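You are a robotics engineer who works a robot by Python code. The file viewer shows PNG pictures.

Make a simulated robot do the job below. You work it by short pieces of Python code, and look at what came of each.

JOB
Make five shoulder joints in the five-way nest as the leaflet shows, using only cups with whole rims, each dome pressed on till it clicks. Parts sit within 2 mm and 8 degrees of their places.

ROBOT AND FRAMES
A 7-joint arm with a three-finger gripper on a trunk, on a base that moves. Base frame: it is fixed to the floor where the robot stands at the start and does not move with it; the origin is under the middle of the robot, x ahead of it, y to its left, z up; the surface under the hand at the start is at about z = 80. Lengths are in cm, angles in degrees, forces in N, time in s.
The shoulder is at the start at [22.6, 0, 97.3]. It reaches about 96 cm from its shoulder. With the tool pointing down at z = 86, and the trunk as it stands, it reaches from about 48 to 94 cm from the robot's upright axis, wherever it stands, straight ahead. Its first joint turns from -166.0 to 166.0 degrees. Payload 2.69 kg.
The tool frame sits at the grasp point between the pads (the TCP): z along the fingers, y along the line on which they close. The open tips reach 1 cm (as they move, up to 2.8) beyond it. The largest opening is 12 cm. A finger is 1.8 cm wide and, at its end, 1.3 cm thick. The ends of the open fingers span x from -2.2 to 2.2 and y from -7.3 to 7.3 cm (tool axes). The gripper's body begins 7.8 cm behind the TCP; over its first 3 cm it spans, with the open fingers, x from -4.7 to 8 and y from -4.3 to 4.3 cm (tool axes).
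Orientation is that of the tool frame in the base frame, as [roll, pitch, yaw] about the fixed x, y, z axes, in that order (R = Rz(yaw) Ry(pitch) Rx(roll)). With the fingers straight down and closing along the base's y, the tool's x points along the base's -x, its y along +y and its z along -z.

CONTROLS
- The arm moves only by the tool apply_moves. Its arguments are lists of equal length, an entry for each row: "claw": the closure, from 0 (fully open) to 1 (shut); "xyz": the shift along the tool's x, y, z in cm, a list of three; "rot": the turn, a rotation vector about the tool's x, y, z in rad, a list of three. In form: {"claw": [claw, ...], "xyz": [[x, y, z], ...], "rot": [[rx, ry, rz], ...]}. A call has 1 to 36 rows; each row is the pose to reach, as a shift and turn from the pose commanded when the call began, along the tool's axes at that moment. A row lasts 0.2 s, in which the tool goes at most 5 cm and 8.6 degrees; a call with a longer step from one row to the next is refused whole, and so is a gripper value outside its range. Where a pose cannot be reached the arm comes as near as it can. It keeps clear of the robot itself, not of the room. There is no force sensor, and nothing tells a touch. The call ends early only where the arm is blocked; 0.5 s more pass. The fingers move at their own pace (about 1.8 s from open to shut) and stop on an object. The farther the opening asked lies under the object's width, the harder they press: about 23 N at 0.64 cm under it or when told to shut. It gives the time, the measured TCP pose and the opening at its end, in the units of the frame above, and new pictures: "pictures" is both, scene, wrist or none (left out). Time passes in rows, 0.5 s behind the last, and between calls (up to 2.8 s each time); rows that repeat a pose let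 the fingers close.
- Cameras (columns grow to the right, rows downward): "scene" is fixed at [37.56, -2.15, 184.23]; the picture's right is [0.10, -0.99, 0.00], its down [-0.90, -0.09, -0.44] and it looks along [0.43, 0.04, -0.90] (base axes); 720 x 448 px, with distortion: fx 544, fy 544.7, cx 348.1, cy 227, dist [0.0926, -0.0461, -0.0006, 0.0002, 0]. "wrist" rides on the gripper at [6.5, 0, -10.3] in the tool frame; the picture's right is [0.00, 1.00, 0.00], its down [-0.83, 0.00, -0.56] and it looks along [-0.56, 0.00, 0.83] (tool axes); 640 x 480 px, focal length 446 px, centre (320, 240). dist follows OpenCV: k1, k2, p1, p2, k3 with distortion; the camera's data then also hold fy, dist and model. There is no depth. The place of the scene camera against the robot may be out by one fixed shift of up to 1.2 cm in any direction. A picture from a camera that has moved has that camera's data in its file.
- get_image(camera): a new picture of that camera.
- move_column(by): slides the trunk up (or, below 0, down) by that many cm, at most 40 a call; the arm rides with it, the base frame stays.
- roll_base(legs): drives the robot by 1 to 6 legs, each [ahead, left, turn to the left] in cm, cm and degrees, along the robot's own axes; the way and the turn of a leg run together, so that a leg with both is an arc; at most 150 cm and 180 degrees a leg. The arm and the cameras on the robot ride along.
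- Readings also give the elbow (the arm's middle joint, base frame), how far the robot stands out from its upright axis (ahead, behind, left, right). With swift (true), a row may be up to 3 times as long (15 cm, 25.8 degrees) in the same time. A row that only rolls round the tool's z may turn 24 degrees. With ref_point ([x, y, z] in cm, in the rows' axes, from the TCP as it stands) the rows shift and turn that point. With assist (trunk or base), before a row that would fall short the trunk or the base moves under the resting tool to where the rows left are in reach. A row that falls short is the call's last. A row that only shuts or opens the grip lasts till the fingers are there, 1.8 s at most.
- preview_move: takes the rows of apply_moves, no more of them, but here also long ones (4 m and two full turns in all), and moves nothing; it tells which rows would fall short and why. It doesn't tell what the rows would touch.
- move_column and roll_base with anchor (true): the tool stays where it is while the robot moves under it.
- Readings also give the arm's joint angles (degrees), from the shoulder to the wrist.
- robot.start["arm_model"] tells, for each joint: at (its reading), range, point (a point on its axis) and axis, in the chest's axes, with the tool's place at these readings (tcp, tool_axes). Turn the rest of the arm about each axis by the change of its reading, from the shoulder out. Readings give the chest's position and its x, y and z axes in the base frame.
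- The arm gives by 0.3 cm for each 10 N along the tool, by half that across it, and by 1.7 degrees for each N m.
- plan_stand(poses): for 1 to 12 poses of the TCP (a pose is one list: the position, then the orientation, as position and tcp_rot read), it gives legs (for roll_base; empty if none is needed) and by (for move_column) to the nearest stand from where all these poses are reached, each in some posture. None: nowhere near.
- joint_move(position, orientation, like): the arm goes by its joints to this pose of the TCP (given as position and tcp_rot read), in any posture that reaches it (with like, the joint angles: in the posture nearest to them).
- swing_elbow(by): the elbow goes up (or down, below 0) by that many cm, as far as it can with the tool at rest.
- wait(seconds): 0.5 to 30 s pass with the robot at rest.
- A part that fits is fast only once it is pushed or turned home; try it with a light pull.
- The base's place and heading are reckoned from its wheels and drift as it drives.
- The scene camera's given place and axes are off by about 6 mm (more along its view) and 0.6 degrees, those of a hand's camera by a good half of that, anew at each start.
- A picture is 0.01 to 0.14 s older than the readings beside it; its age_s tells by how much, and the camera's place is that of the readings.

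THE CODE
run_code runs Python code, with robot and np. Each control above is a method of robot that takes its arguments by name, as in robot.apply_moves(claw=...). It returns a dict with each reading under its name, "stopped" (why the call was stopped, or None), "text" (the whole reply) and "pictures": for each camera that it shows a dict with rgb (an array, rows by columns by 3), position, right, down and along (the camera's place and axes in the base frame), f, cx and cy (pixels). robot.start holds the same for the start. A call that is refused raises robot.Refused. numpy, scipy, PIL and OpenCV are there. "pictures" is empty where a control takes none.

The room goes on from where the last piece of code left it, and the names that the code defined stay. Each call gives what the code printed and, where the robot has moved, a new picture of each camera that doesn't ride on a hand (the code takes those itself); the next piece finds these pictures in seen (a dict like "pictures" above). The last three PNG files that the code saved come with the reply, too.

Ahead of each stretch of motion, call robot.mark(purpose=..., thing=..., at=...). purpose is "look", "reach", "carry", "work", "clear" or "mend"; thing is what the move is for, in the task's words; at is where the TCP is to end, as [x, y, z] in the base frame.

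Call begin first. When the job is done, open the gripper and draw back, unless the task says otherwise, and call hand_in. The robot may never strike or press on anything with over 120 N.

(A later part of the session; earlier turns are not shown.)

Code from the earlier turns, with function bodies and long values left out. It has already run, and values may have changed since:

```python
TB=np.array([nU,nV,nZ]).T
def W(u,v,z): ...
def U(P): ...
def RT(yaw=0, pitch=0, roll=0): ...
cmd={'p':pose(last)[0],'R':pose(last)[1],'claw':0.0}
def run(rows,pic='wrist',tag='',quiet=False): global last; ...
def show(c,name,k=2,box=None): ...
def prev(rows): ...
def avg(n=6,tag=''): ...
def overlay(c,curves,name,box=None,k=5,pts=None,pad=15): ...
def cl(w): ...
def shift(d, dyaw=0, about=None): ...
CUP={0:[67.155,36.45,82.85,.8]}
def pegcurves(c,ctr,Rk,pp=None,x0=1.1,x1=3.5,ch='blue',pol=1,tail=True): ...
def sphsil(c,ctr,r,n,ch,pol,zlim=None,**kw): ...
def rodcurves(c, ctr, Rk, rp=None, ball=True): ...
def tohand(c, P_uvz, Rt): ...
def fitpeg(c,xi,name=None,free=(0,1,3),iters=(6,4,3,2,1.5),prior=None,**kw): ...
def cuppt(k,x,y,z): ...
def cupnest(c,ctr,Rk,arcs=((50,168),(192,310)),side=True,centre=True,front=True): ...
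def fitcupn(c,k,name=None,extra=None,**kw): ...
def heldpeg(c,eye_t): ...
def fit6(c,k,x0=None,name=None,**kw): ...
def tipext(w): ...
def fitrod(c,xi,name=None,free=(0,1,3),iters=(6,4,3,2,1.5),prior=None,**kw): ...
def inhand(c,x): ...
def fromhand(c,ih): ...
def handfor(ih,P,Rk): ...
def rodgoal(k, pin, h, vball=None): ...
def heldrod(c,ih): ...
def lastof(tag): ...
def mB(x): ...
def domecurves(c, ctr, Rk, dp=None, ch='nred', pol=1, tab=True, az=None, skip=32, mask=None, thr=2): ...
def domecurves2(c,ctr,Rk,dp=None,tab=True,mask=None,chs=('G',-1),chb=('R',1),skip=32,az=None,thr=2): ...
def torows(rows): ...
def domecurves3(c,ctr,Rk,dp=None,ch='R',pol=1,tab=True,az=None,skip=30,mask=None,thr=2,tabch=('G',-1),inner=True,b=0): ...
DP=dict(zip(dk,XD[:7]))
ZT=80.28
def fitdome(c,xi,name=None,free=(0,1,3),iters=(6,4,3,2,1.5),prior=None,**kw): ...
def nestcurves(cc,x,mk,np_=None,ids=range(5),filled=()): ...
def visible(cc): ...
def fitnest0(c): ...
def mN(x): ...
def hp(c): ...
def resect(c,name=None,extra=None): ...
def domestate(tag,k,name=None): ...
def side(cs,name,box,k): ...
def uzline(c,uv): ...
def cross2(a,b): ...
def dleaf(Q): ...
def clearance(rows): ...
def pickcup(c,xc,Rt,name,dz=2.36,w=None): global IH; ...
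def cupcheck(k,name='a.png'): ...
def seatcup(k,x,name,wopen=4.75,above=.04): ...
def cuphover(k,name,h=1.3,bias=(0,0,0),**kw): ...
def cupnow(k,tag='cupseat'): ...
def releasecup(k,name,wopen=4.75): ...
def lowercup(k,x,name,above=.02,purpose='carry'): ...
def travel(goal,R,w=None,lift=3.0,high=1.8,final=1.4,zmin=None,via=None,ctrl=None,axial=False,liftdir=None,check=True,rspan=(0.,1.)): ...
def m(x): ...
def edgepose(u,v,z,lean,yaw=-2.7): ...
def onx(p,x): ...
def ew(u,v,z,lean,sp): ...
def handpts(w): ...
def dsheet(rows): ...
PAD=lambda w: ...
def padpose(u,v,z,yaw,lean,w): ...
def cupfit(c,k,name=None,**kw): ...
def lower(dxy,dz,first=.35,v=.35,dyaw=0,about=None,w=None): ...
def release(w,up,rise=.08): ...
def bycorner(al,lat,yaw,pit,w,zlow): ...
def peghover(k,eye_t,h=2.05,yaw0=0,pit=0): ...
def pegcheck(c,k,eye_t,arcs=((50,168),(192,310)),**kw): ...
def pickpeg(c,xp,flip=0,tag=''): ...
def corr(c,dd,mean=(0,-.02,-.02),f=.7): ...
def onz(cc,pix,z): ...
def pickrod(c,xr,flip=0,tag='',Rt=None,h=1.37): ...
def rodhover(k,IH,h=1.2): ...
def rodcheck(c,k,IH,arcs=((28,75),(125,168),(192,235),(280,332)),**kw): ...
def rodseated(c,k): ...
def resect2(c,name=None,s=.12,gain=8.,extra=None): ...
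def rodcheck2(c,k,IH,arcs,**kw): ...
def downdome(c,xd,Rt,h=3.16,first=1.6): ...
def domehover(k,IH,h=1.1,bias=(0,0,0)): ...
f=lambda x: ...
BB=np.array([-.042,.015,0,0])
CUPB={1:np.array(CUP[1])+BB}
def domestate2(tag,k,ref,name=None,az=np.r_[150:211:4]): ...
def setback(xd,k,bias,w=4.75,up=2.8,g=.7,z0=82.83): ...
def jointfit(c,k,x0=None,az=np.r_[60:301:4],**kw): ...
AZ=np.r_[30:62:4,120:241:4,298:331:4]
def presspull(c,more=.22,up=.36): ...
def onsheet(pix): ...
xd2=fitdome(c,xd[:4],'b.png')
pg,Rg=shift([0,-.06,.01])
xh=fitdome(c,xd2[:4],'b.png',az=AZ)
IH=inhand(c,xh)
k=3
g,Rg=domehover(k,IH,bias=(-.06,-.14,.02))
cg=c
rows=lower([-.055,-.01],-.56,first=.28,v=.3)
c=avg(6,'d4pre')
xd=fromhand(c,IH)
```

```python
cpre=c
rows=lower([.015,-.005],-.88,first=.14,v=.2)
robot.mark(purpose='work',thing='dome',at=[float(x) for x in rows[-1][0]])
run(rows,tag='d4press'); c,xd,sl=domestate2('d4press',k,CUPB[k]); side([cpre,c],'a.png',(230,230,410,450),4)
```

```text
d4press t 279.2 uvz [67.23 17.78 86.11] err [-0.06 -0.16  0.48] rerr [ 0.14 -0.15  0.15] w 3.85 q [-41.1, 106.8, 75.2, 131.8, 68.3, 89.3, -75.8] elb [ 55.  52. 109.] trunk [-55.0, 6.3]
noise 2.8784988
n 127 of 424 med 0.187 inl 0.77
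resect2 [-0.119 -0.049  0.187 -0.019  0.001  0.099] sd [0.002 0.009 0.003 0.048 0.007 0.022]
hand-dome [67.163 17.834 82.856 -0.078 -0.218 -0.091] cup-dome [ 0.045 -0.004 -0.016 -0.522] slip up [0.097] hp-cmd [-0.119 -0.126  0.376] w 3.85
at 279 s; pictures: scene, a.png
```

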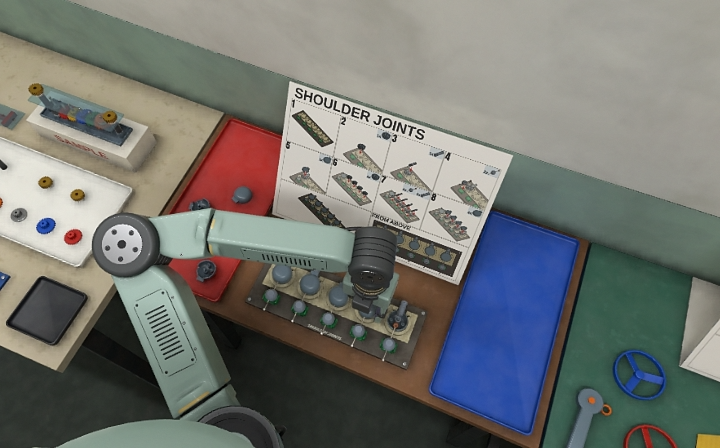

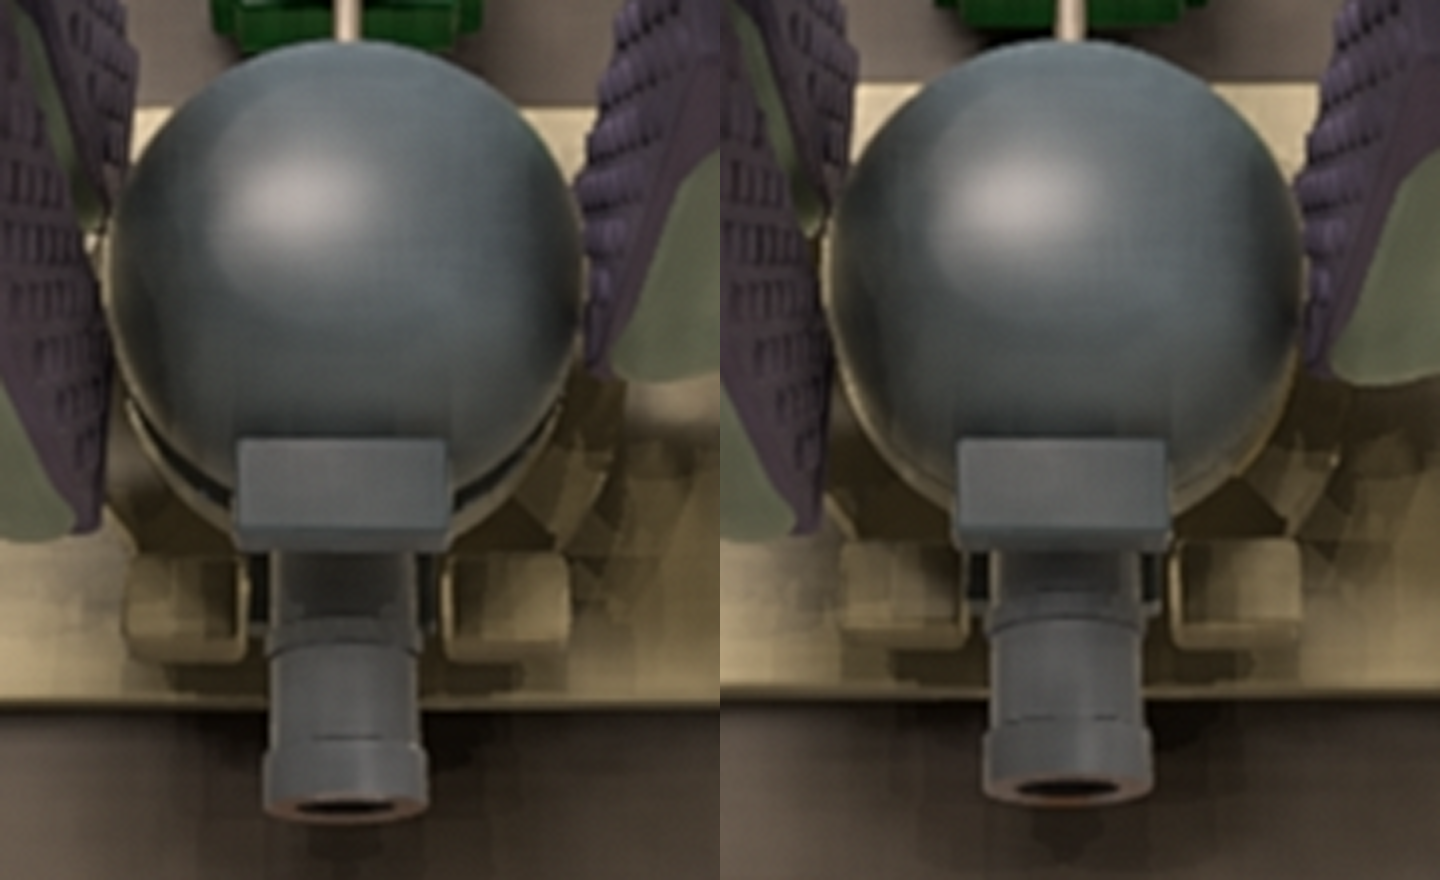

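```python
cprs=c; zseat=xd[2]
rows=presspull(c,up=.32)
robot.mark(purpose='work',thing='dome',at=[float(x) for x in rows[-1][0]])
run(rows,tag='d4pull'); c,xd,sl=domestate2('d4pull',k,CUPB[k]); side([cprs,c],'a.png',(230,230,410,450),4)
```

```text
d4pull t 280.7 uvz [67.31 17.82 86.31] err [ 0.02 -0.13 -0.02] rerr [ 0.14 -0.05  0.15] w 3.85 q [-41.1, 107.1, 74.7, 131.5, 67.7, 89.7, -75.6] elb [ 55.  52. 109.] trunk [-55.0, 6.3]
noise 2.7597005
n 124 of 424 med 0.293 inl 0.82
resect2 [-0.134 -0.177  0.038  0.482  0.001 -0.242] sd [0.005 0.027 0.007 0.14  0.011 0.055]
hand-dome [67.162 17.753 83.198 -0.382 -0.037  0.492] cup-dome [ 0.046  0.077 -0.358 -0.218] slip up [0.086] hp-cmd [-0.11  -0.239  0.022] w 3.85
at 281 s; pictures: scene, a.png
```

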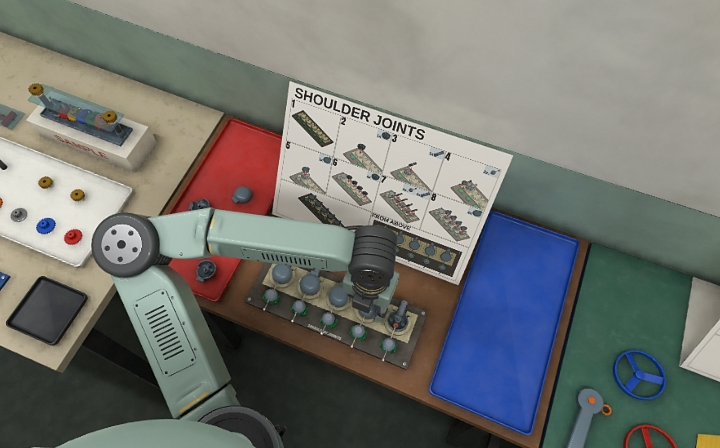

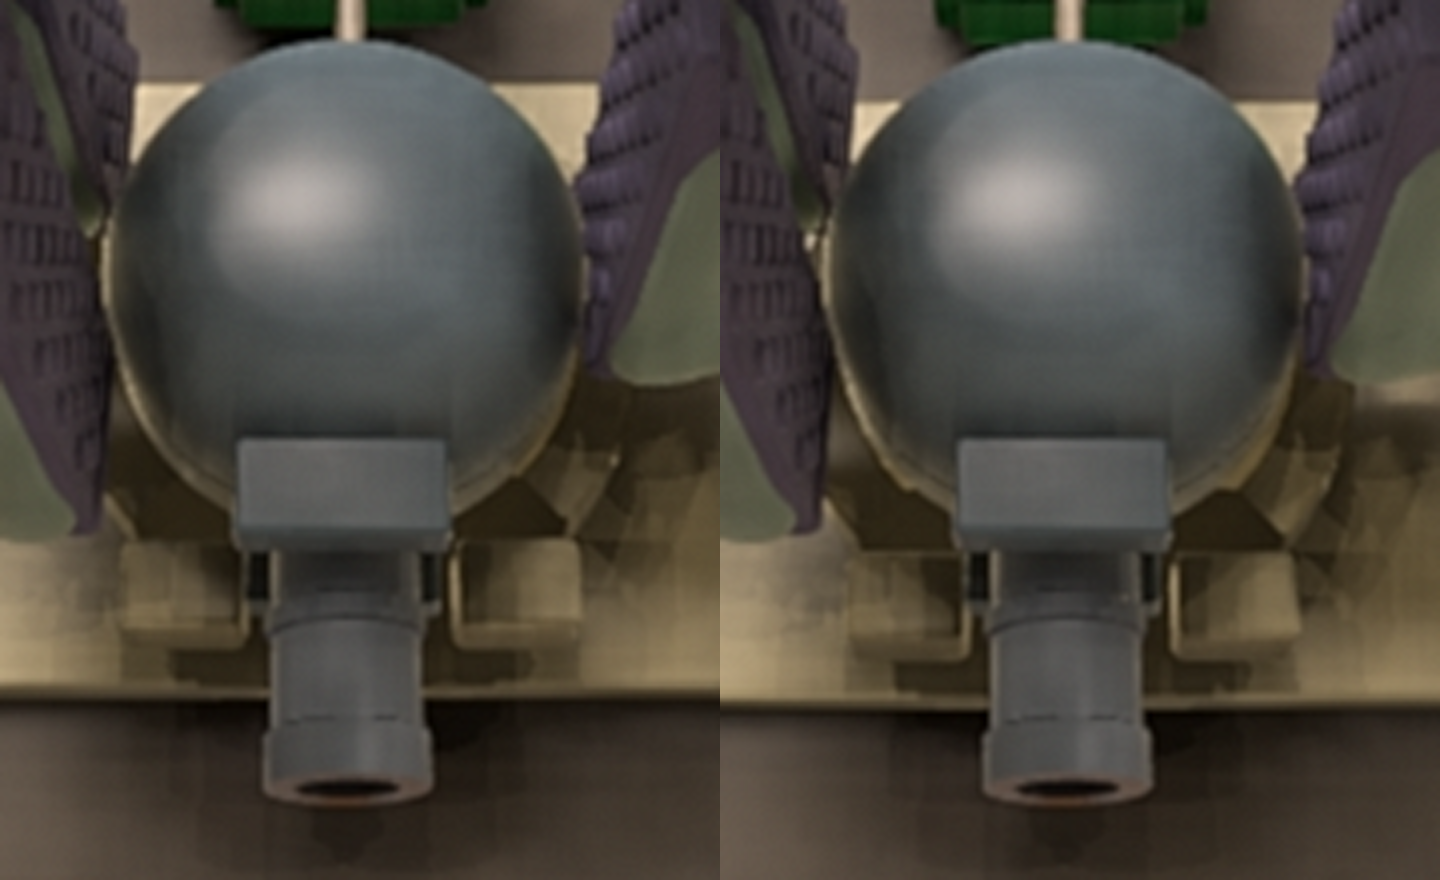

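```python
xd[1]=17.82
rows=setback(xd,k,BB,z0=zseat-.02)
robot.mark(purpose='clear',thing='dome',at=[float(x) for x in rows[-1][0]])
run(rows,tag='d4rel'); c=avg(6,'d4rel'); show(c,'a.png',2)
resect2(c); jointfit(c,3,az=np.r_[120:241:4]); overlay(c,jointfit.curves,'b.png',pad=40)
x4=cupfit(c,4,arcs=((30,75),(235,330)),front=False)
xd=np.array([81.06,52.94,ZT,159.])
Rg=RT(xd[3]); gp=W(*xd[:3])+[0,0,3.17]; g=gp+[0,0,3.1]
rows=travel(g,Rg,w=4.9,lift=.5,check=False,final=1.2,zmin=89,ctrl=(65,54)); r=rows+[(gp,Rg,cl(4.9))]; print(prev(r),clearance(r)); print([U(r[0]).round(1).tolist() for r in rows]); print([clearance([r])['leaf'][0] for r in rows])
```

```text
recentre [-0.046  0.038] -0.3618476166015938
d4rel t 282.9 uvz [67.22 17.96 88.95] err [-0.01 -0.03  0.19] rerr [ 0.04 -0.05  0.15] w 4.8 q [-41.6, 108.6, 71.2, 129.8, 64.4, 91.6, -74.7] elb [ 55.  52. 110.] trunk [-55.0, 6.3]
noise 2.5586197
n 166 of 424 med 0.259 inl 0.83
resect2 [-0.08  -0.134  0.081  0.36   0.    -0.167] sd [0.003 0.013 0.007 0.069 0.01  0.029]
n 70 of 71 med 0.581 inl 0.63
joint 3 off [-0.058  0.014 -1.208]
n 64 of 92 med 0.194 inl 0.98
cup [67.07  11.672 -0.127] vs stored [-0.062 -0.071  0.133]
15 every row is in reach {'leaf': (2.9, 13), 'wall': (9.8, 14), 'wrist-leaf': (11.0, 14), 'arm-leaf': (11.6, 14), 'low': (83.5, 14), 'reach': (56.3, 12)}
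every row is in reach {'leaf': (2.9, 13), 'wall': (9.8, 15), 'wrist-leaf': (9.2, 15), 'arm-leaf': (9.8, 15), 'low': (80.4, 15), 'reach': (56.3, 12)}
[[67.2, 18.5, 89.1], [67.1, 20.8, 89.7], [67.0, 24.6, 90.1], [67.0, 28.6, 90.3], [67.2, 32.5, 90.3], [67.7, 36.4, 90.3], [68.4, 40.3, 90.3], [69.5, 44.1, 90.3], [71.2, 47.6, 90.3], [73.8, 50.4, 90.3], [77.0, 52.2, 90.2], [79.6, 52.9, 89.3], [80.8, 52.9, 87.9], [81.1, 52.9, 86.8], [81.1, 52.9, 86.6]]
[12.0, 12.4, 12.8, 12.9, 12.7, 12.3, 11.7, 10.7, 9.3, 7.8, 5.7, 3.8, 3.0, 2.9, 2.9]
at 283 s; pictures: scene, a.png, b.png
```

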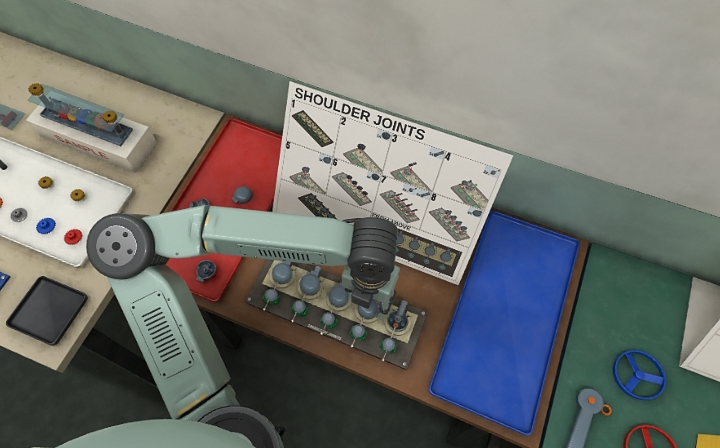

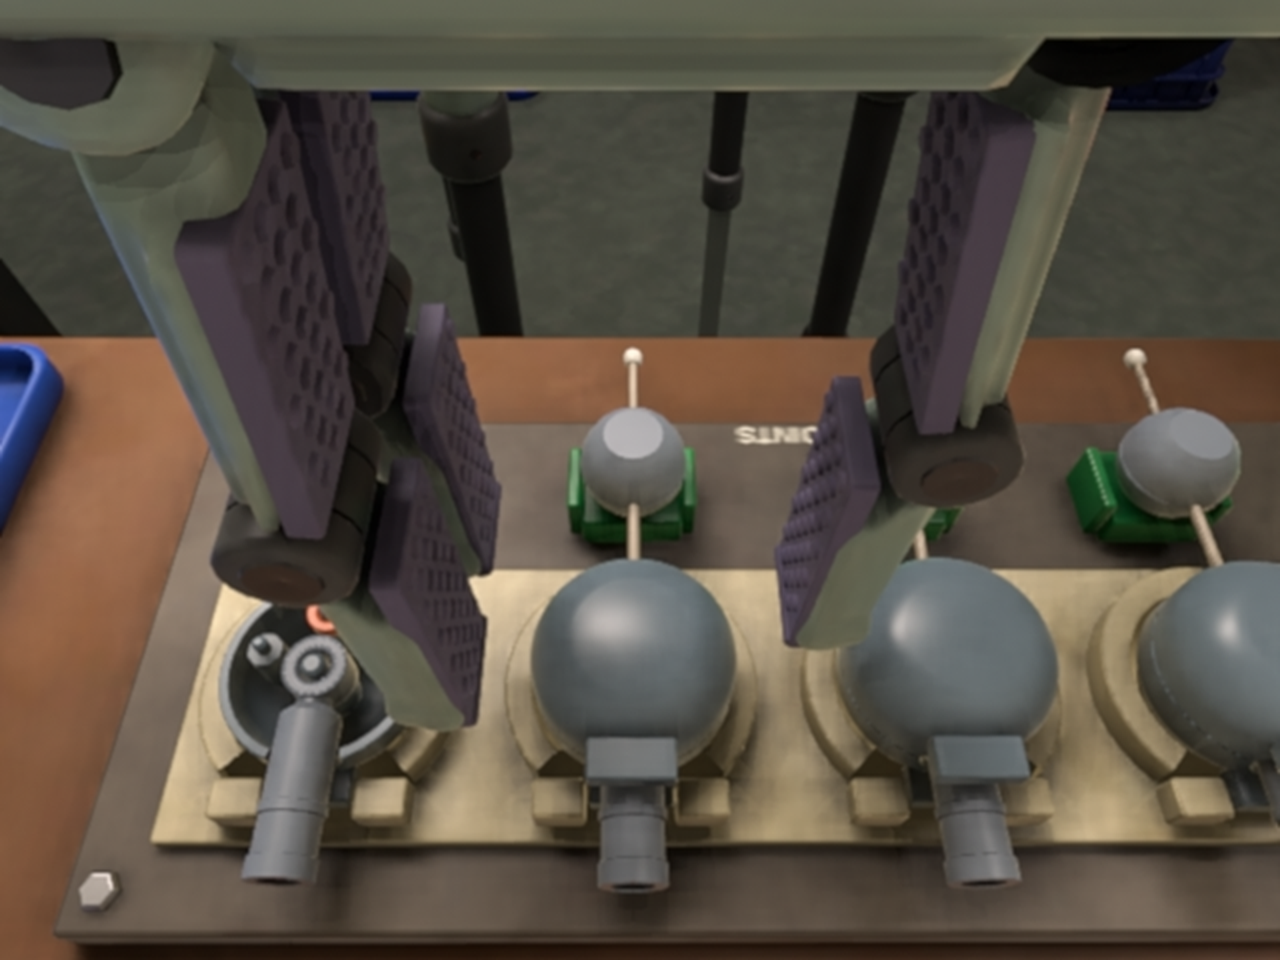

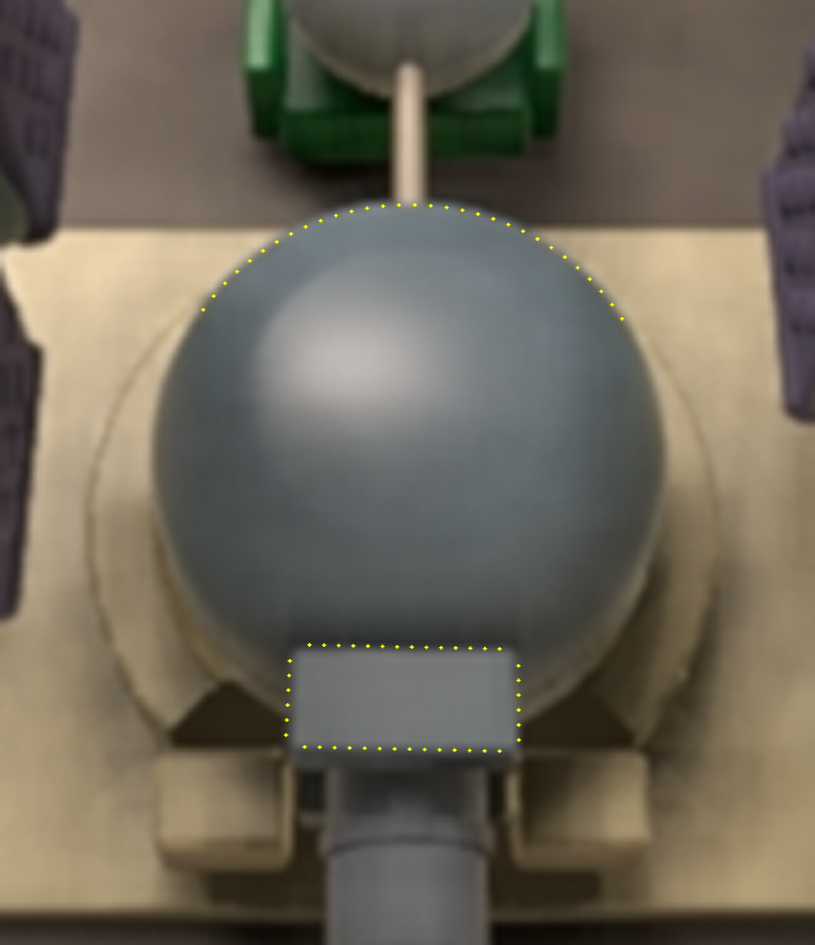

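```python
robot.mark(purpose='reach',thing='dome',at=[float(x) for x in gp])
run(rows,tag='d2hov'); c=avg(4,'d2hov'); show(c,'a.png',2)
xd=fitdome(c,xd[:4],'b.png',iters=(12,9,6,4,3,2,1.5),inner=False); p,Rh=hp(c); print(xd.round(3),U(p).round(3),Rh.T@(W(*xd[:3])-p))
```

```text
d2hov t 286.1 uvz [81.08 52.71 86.54] err [ 0.02 -0.23 -0.01] rerr [-0.15  0.16  0.2 ] w 4.89 q [-59.4, 101.1, 82.4, 88.8, 78.7, 97.7, 6.9] elb [ 46.  58. 105.] trunk [-55.0, 6.3]
noise 5.787459
n 98 of 102 med 0.291 inl 0.84
[ 81.12   52.922  80.28  158.131   0.      0.   ] [81.069 52.835 86.553] [ 0.01910258 -0.11550623  6.27292144]
at 286 s; pictures: scene, a.png, b.png
```

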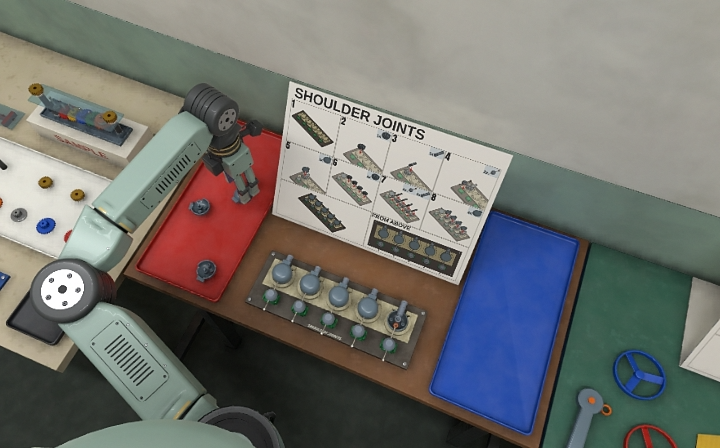

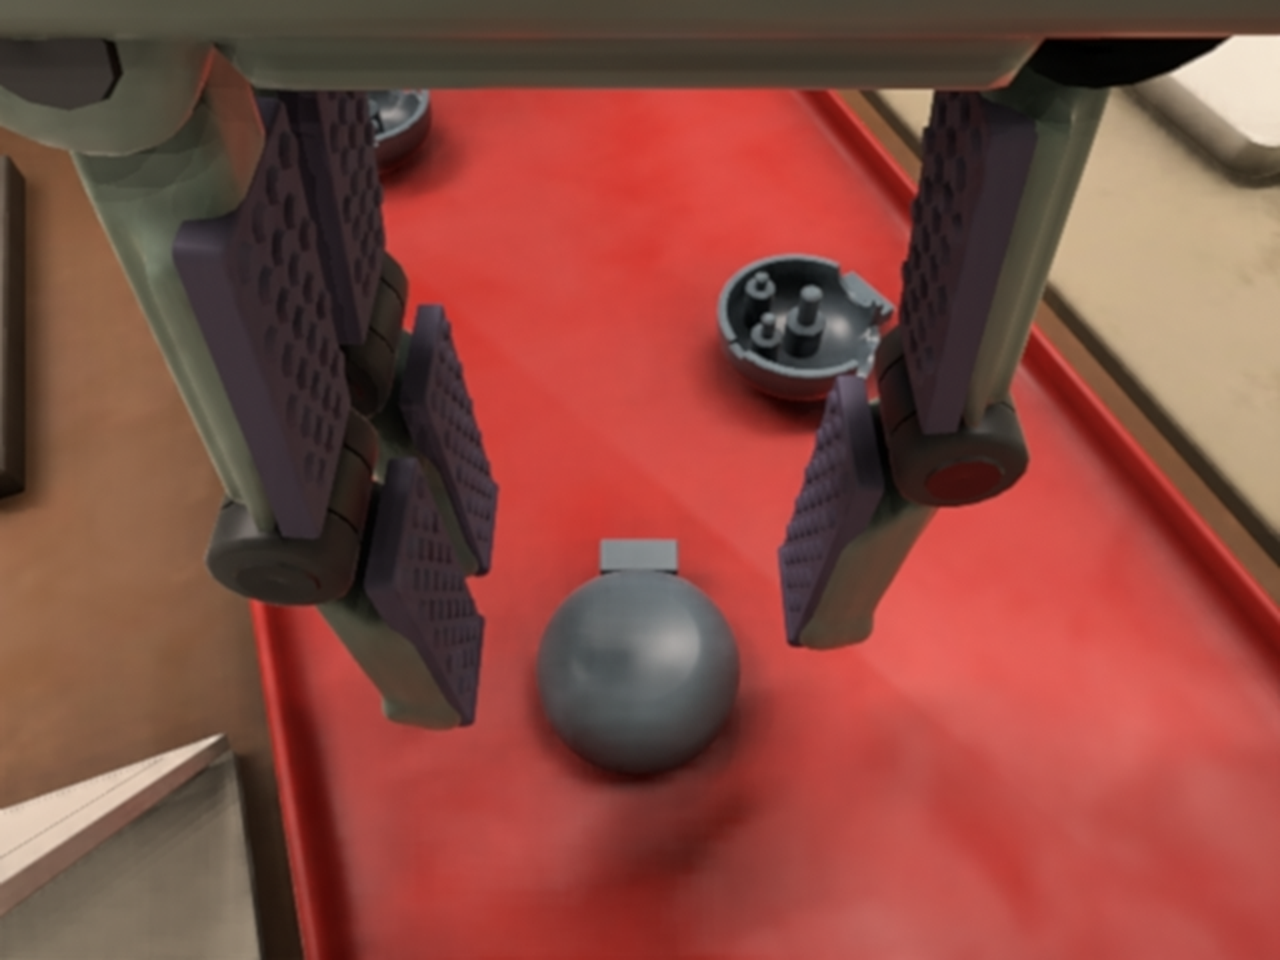

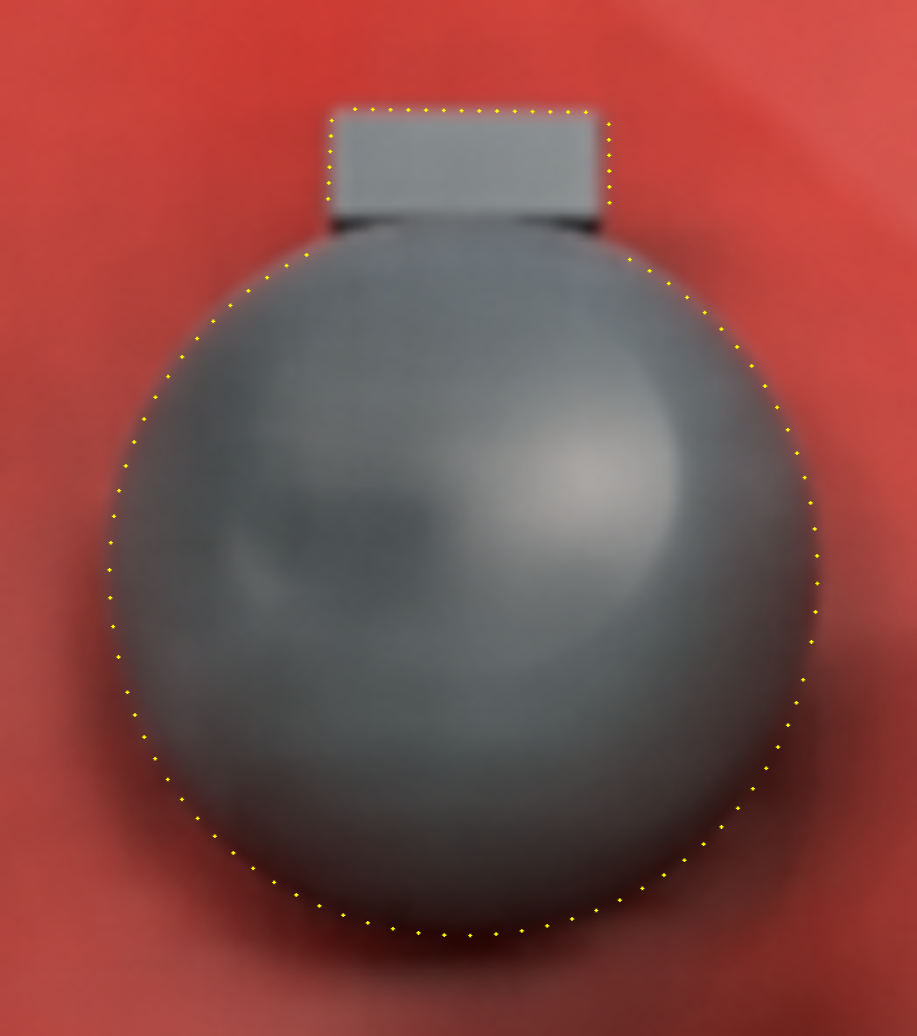

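```python
DPA=dict(DP); DPA['tw']=.79
xd=fitdome(c,xd[:4],inner=False,dp=DPA); print(xd.round(3))
Rt=RT(xd[3]); rows=downdome(c,xd,Rt,h=3.15)
run(rows,tag='d2down'); c=avg(6,'d2down'); show(c,'a.png',2)
xd2=fitdome(c,xd[:4],'b.png',inner=False,dp=DPA); print(xd2.round(3),U(hp(c)[0]).round(3),inhand(c,xd2)[0].round(3))
```

```text
n 100 of 102 med 0.304 inl 0.87
[ 81.12   52.922  80.28  159.017   0.      0.   ]
d2down t 287.5 uvz [81.03 52.99 83.48] err [-0.07 -0.    0.05] rerr [-0.09  0.17 -0.04] w 4.89 q [-59.9, 99.0, 84.7, 90.4, 80.9, 95.3, 6.7] elb [ 45.  59. 103.] trunk [-55.0, 6.3]
noise 2.7434688
n 83 of 102 med 0.229 inl 0.83
[ 81.136  52.93   80.28  159.257   0.      0.   ] [81.048 52.963 83.437] [0.096 0.003 3.157]
at 288 s; pictures: scene, a.png, b.png
```

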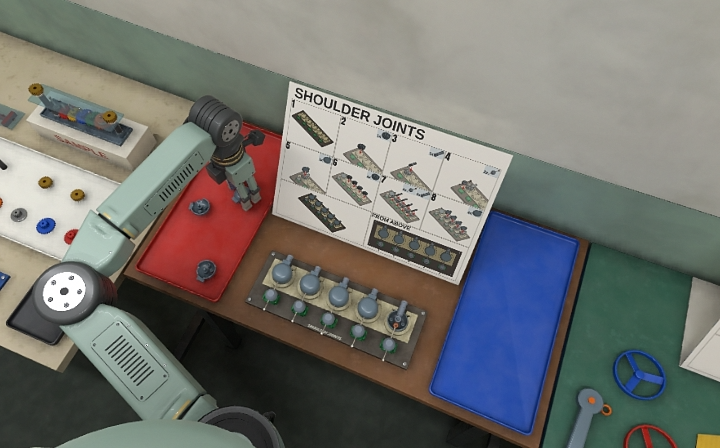

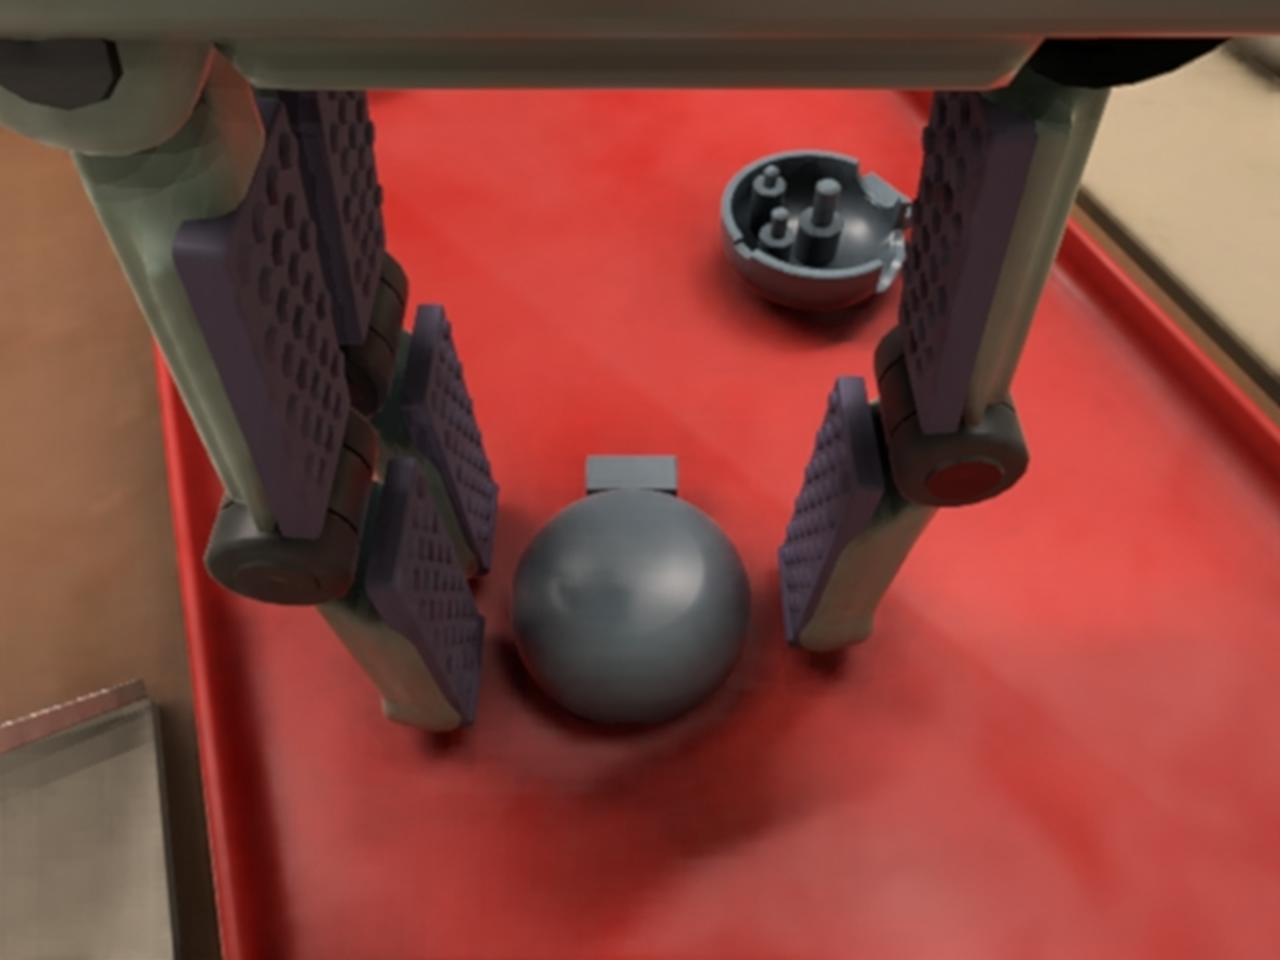

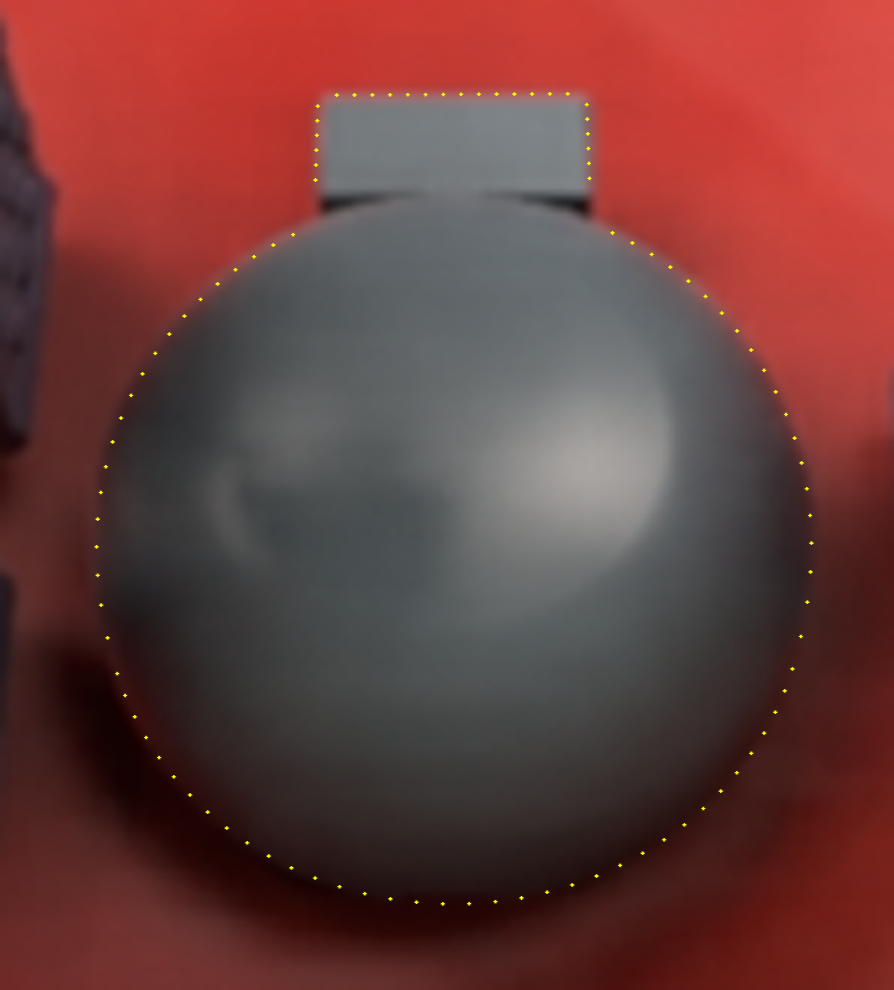

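```python
pg,Rg=shift(U(cmd['R']@[.08,.02,0]))
run([(pg,Rg,cl(4.45)),(pg,Rg,cl(3.0)),(pg,Rg,cl(3.0))],tag='d2grip'); c=avg(6,'d2grip'); show(c,'a.png',2)
xh=fitdome(c,xd2[:4],'b.png',az=AZ,inner=False,dp=DPA); IH=inhand(c,xh); print(xh.round(3),U(hp(c)[0]).round(3),IH[0].round(3))
k=4; CUP[4]=[67.125,11.705,82.84,-.35]
g,Rg=domehover(k,IH,bias=(-.04,-.03,.07))
rows=travel(g,Rg,lift=3.2,final=1.2,zmin=89.8,ctrl=(65,52),rspan=(0.03,1)); print([U(r[0]).round(1).tolist() for r in rows]); print([clearance([r])['leaf'][0] for r in rows])
```

```text
d2grip t 289.1 uvz [81.14 52.82 83.56] err [-0.02 -0.12  0.13] rerr [-0.09  0.17 -0.04] w 3.92 q [-59.7, 99.0, 84.7, 90.5, 80.9, 95.2, 6.5] elb [ 46.  59. 103.] trunk [-55.0, 6.3]
noise 2.3677893
n 46 of 74 med 0.249 inl 0.85
[ 81.055  52.935  80.28  159.149   0.      0.   ] [81.147 52.851 83.466] [-0.111 -0.047  3.186]
27 every row is in reach {'leaf': (2.8, 2), 'wall': (9.7, 0), 'wrist-leaf': (9.4, 0), 'arm-leaf': (9.9, 0), 'low': (80.8, 0), 'reach': (55.9, 1)}
[[81.2, 52.9, 83.9], [81.1, 52.9, 85.2], [80.2, 52.8, 87.5], [78.6, 52.4, 89.3], [77.2, 51.9, 89.8], [76.0, 51.2, 89.8], [74.9, 50.4, 89.8], [73.8, 49.5, 89.8], [72.9, 48.4, 89.8], [72.0, 47.1, 89.8], [71.1, 45.7, 89.8], [70.4, 44.1, 89.8], [69.7, 42.4, 89.8], [69.1, 40.5, 89.8], [68.6, 38.4, 89.8], [68.1, 36.2, 89.8], [67.7, 33.9, 89.8], [67.4, 31.4, 89.8], [67.2, 28.7, 89.8], [67.0, 25.8, 89.8], [66.9, 22.9, 89.8], [66.9, 19.7, 89.8], [66.9, 16.6, 89.7], [67.0, 14.0, 89.1], [67.0, 12.3, 88.2], [67.0, 11.8, 87.4], [67.0, 11.8, 87.1]]
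[2.9, 2.9, 2.8, 4.2, 5.2, 6.2, 7.7, 7.9, 7.8, 8.0, 8.5, 9.2, 9.8, 10.3, 10.7, 11.2, 11.6, 12.0, 12.4, 12.8, 13.1, 13.1, 12.8, 12.3, 11.7, 11.3, 11.1]
at 289 s; pictures: scene, a.png, b.png
```

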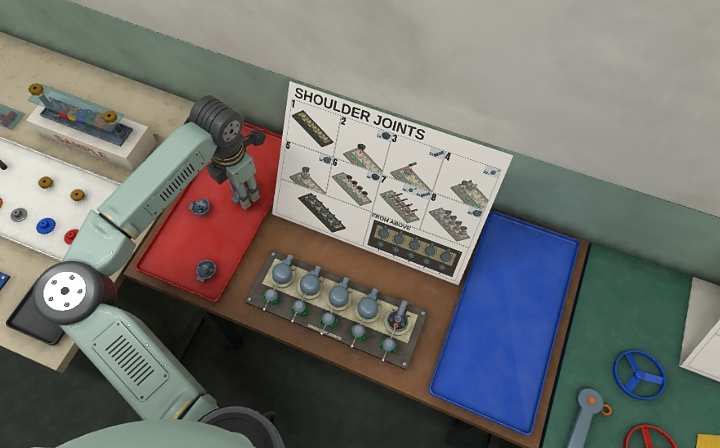

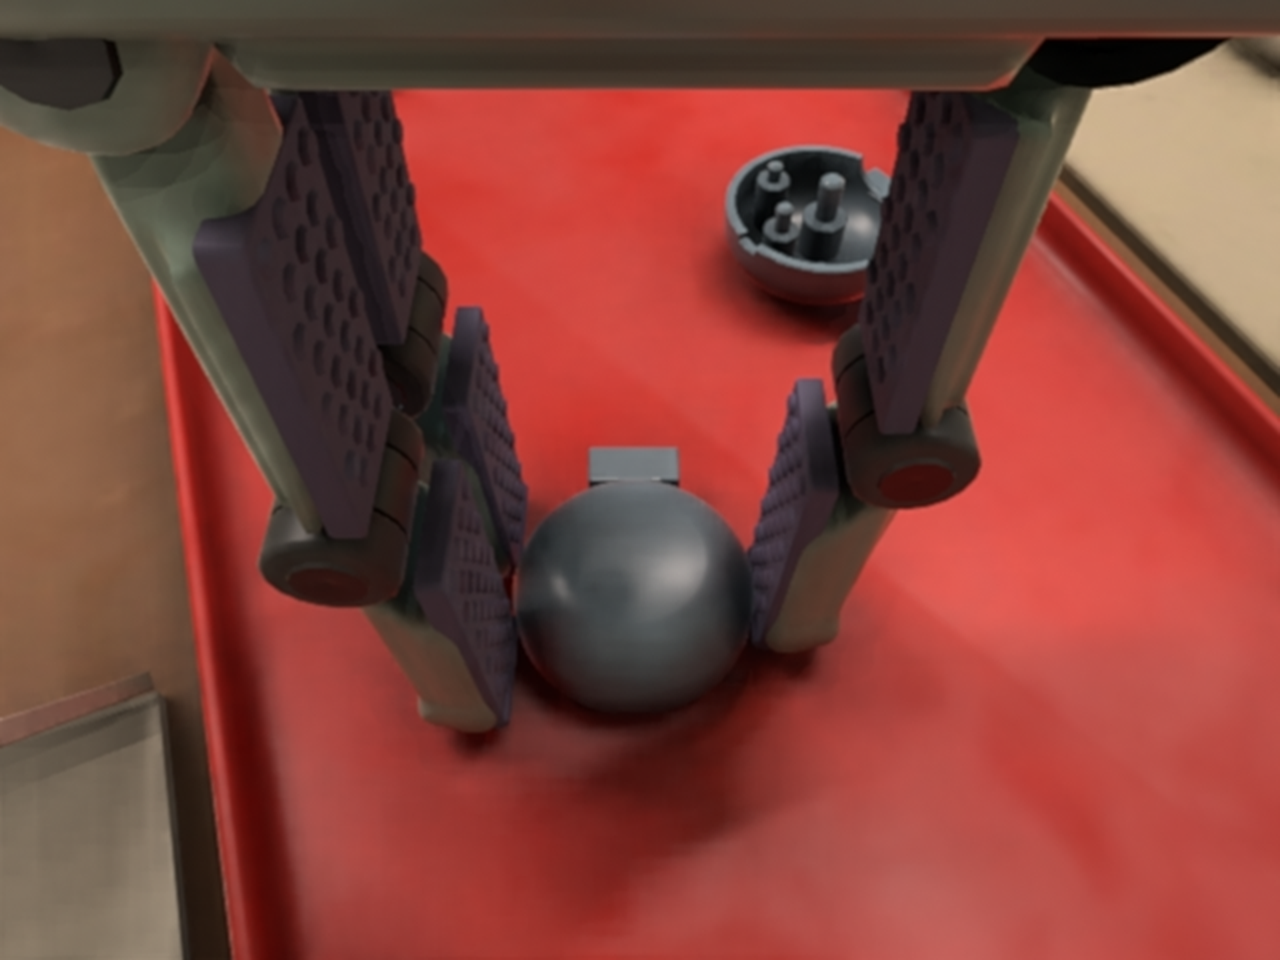

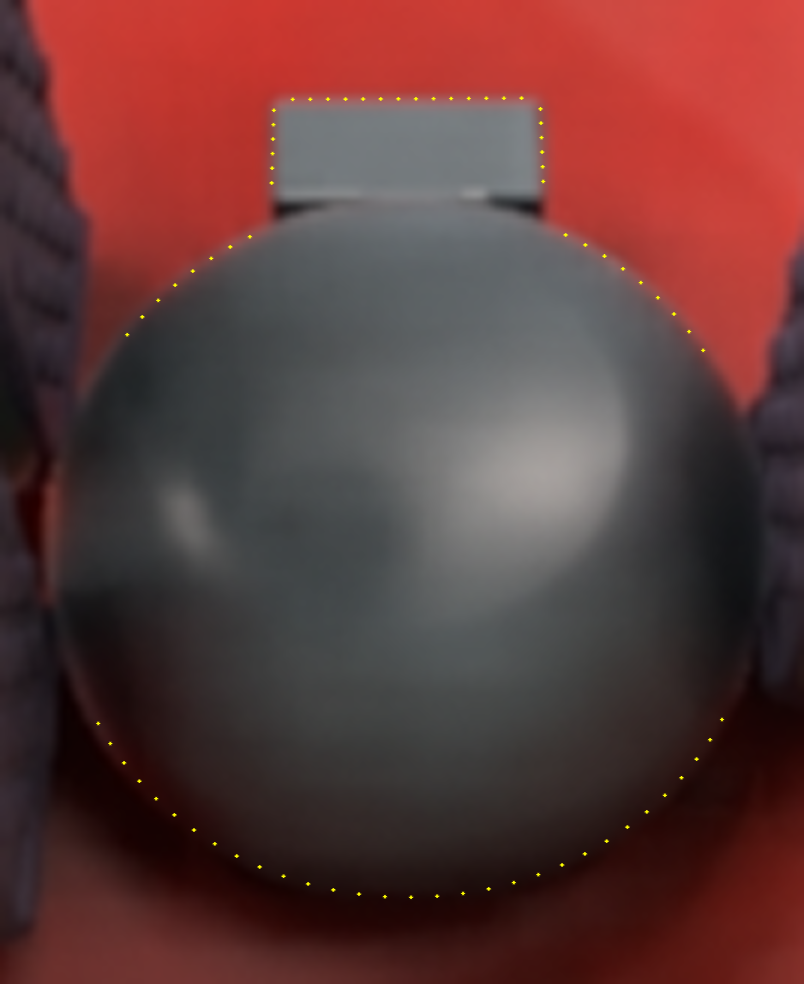

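```python
q=lastof('d4grip'); a=fitdome(q,[87.025,51.156,ZT,97.674],free=(0,1),tab=False,az=np.r_[112:151:2,210:249:2]); print(inhand(q,a)[0].round(3))
a=fitdome(c,xh[:4],free=(0,1),tab=False,az=np.r_[30:69:2,292:331:2]); print(inhand(c,a)[0].round(3))
robot.mark(purpose='carry',thing='dome',at=[float(x) for x in g+[0,0,-1.1]])
cg=c; run(rows,tag='d2over'); c=avg(6,'d2over'); show(c,'a.png',2)
resect2(c,'c.png'); xd=fromhand(c,IH)
print(xd.round(3),'cup-dome',(np.array(CUP[k])-xd[:4]).round(3),'hp-cmd',U(hp(c)[0]-cmd['p']).round(3))
side([cg,c],'b.png',(230,200,410,450),4)
```

```text
n 40 of 40 med 0.265 inl 0.92
[-0.043 -0.004  3.149]
n 40 of 40 med 0.202 inl 1.0
[-0.095 -0.043  3.186]
d2over t 294.8 uvz [67.13 11.92 86.88] err [ 0.08  0.14 -0.18] rerr [-0.03 -0.01  0.05] w 3.92 q [-28.3, 102.7, 73.3, 127.9, 69.8, 95.0, 95.2] elb [ 61.  47. 106.] trunk [-55.0, 6.3]
noise 3.7447119
n 150 of 324 med 0.136 inl 0.91
resect2 [ 0.083 -0.005  0.002 -0.168  0.002  0.015] sd [0.002 0.005 0.006 0.049 0.005 0.019]
[67.298 11.73  83.81  -0.427 -0.029 -0.123] cup-dome [-0.173 -0.025 -0.97   0.077] hp-cmd [ 0.131  0.002 -0.06 ]
at 295 s; pictures: scene, a.png, c.png, b.png
```

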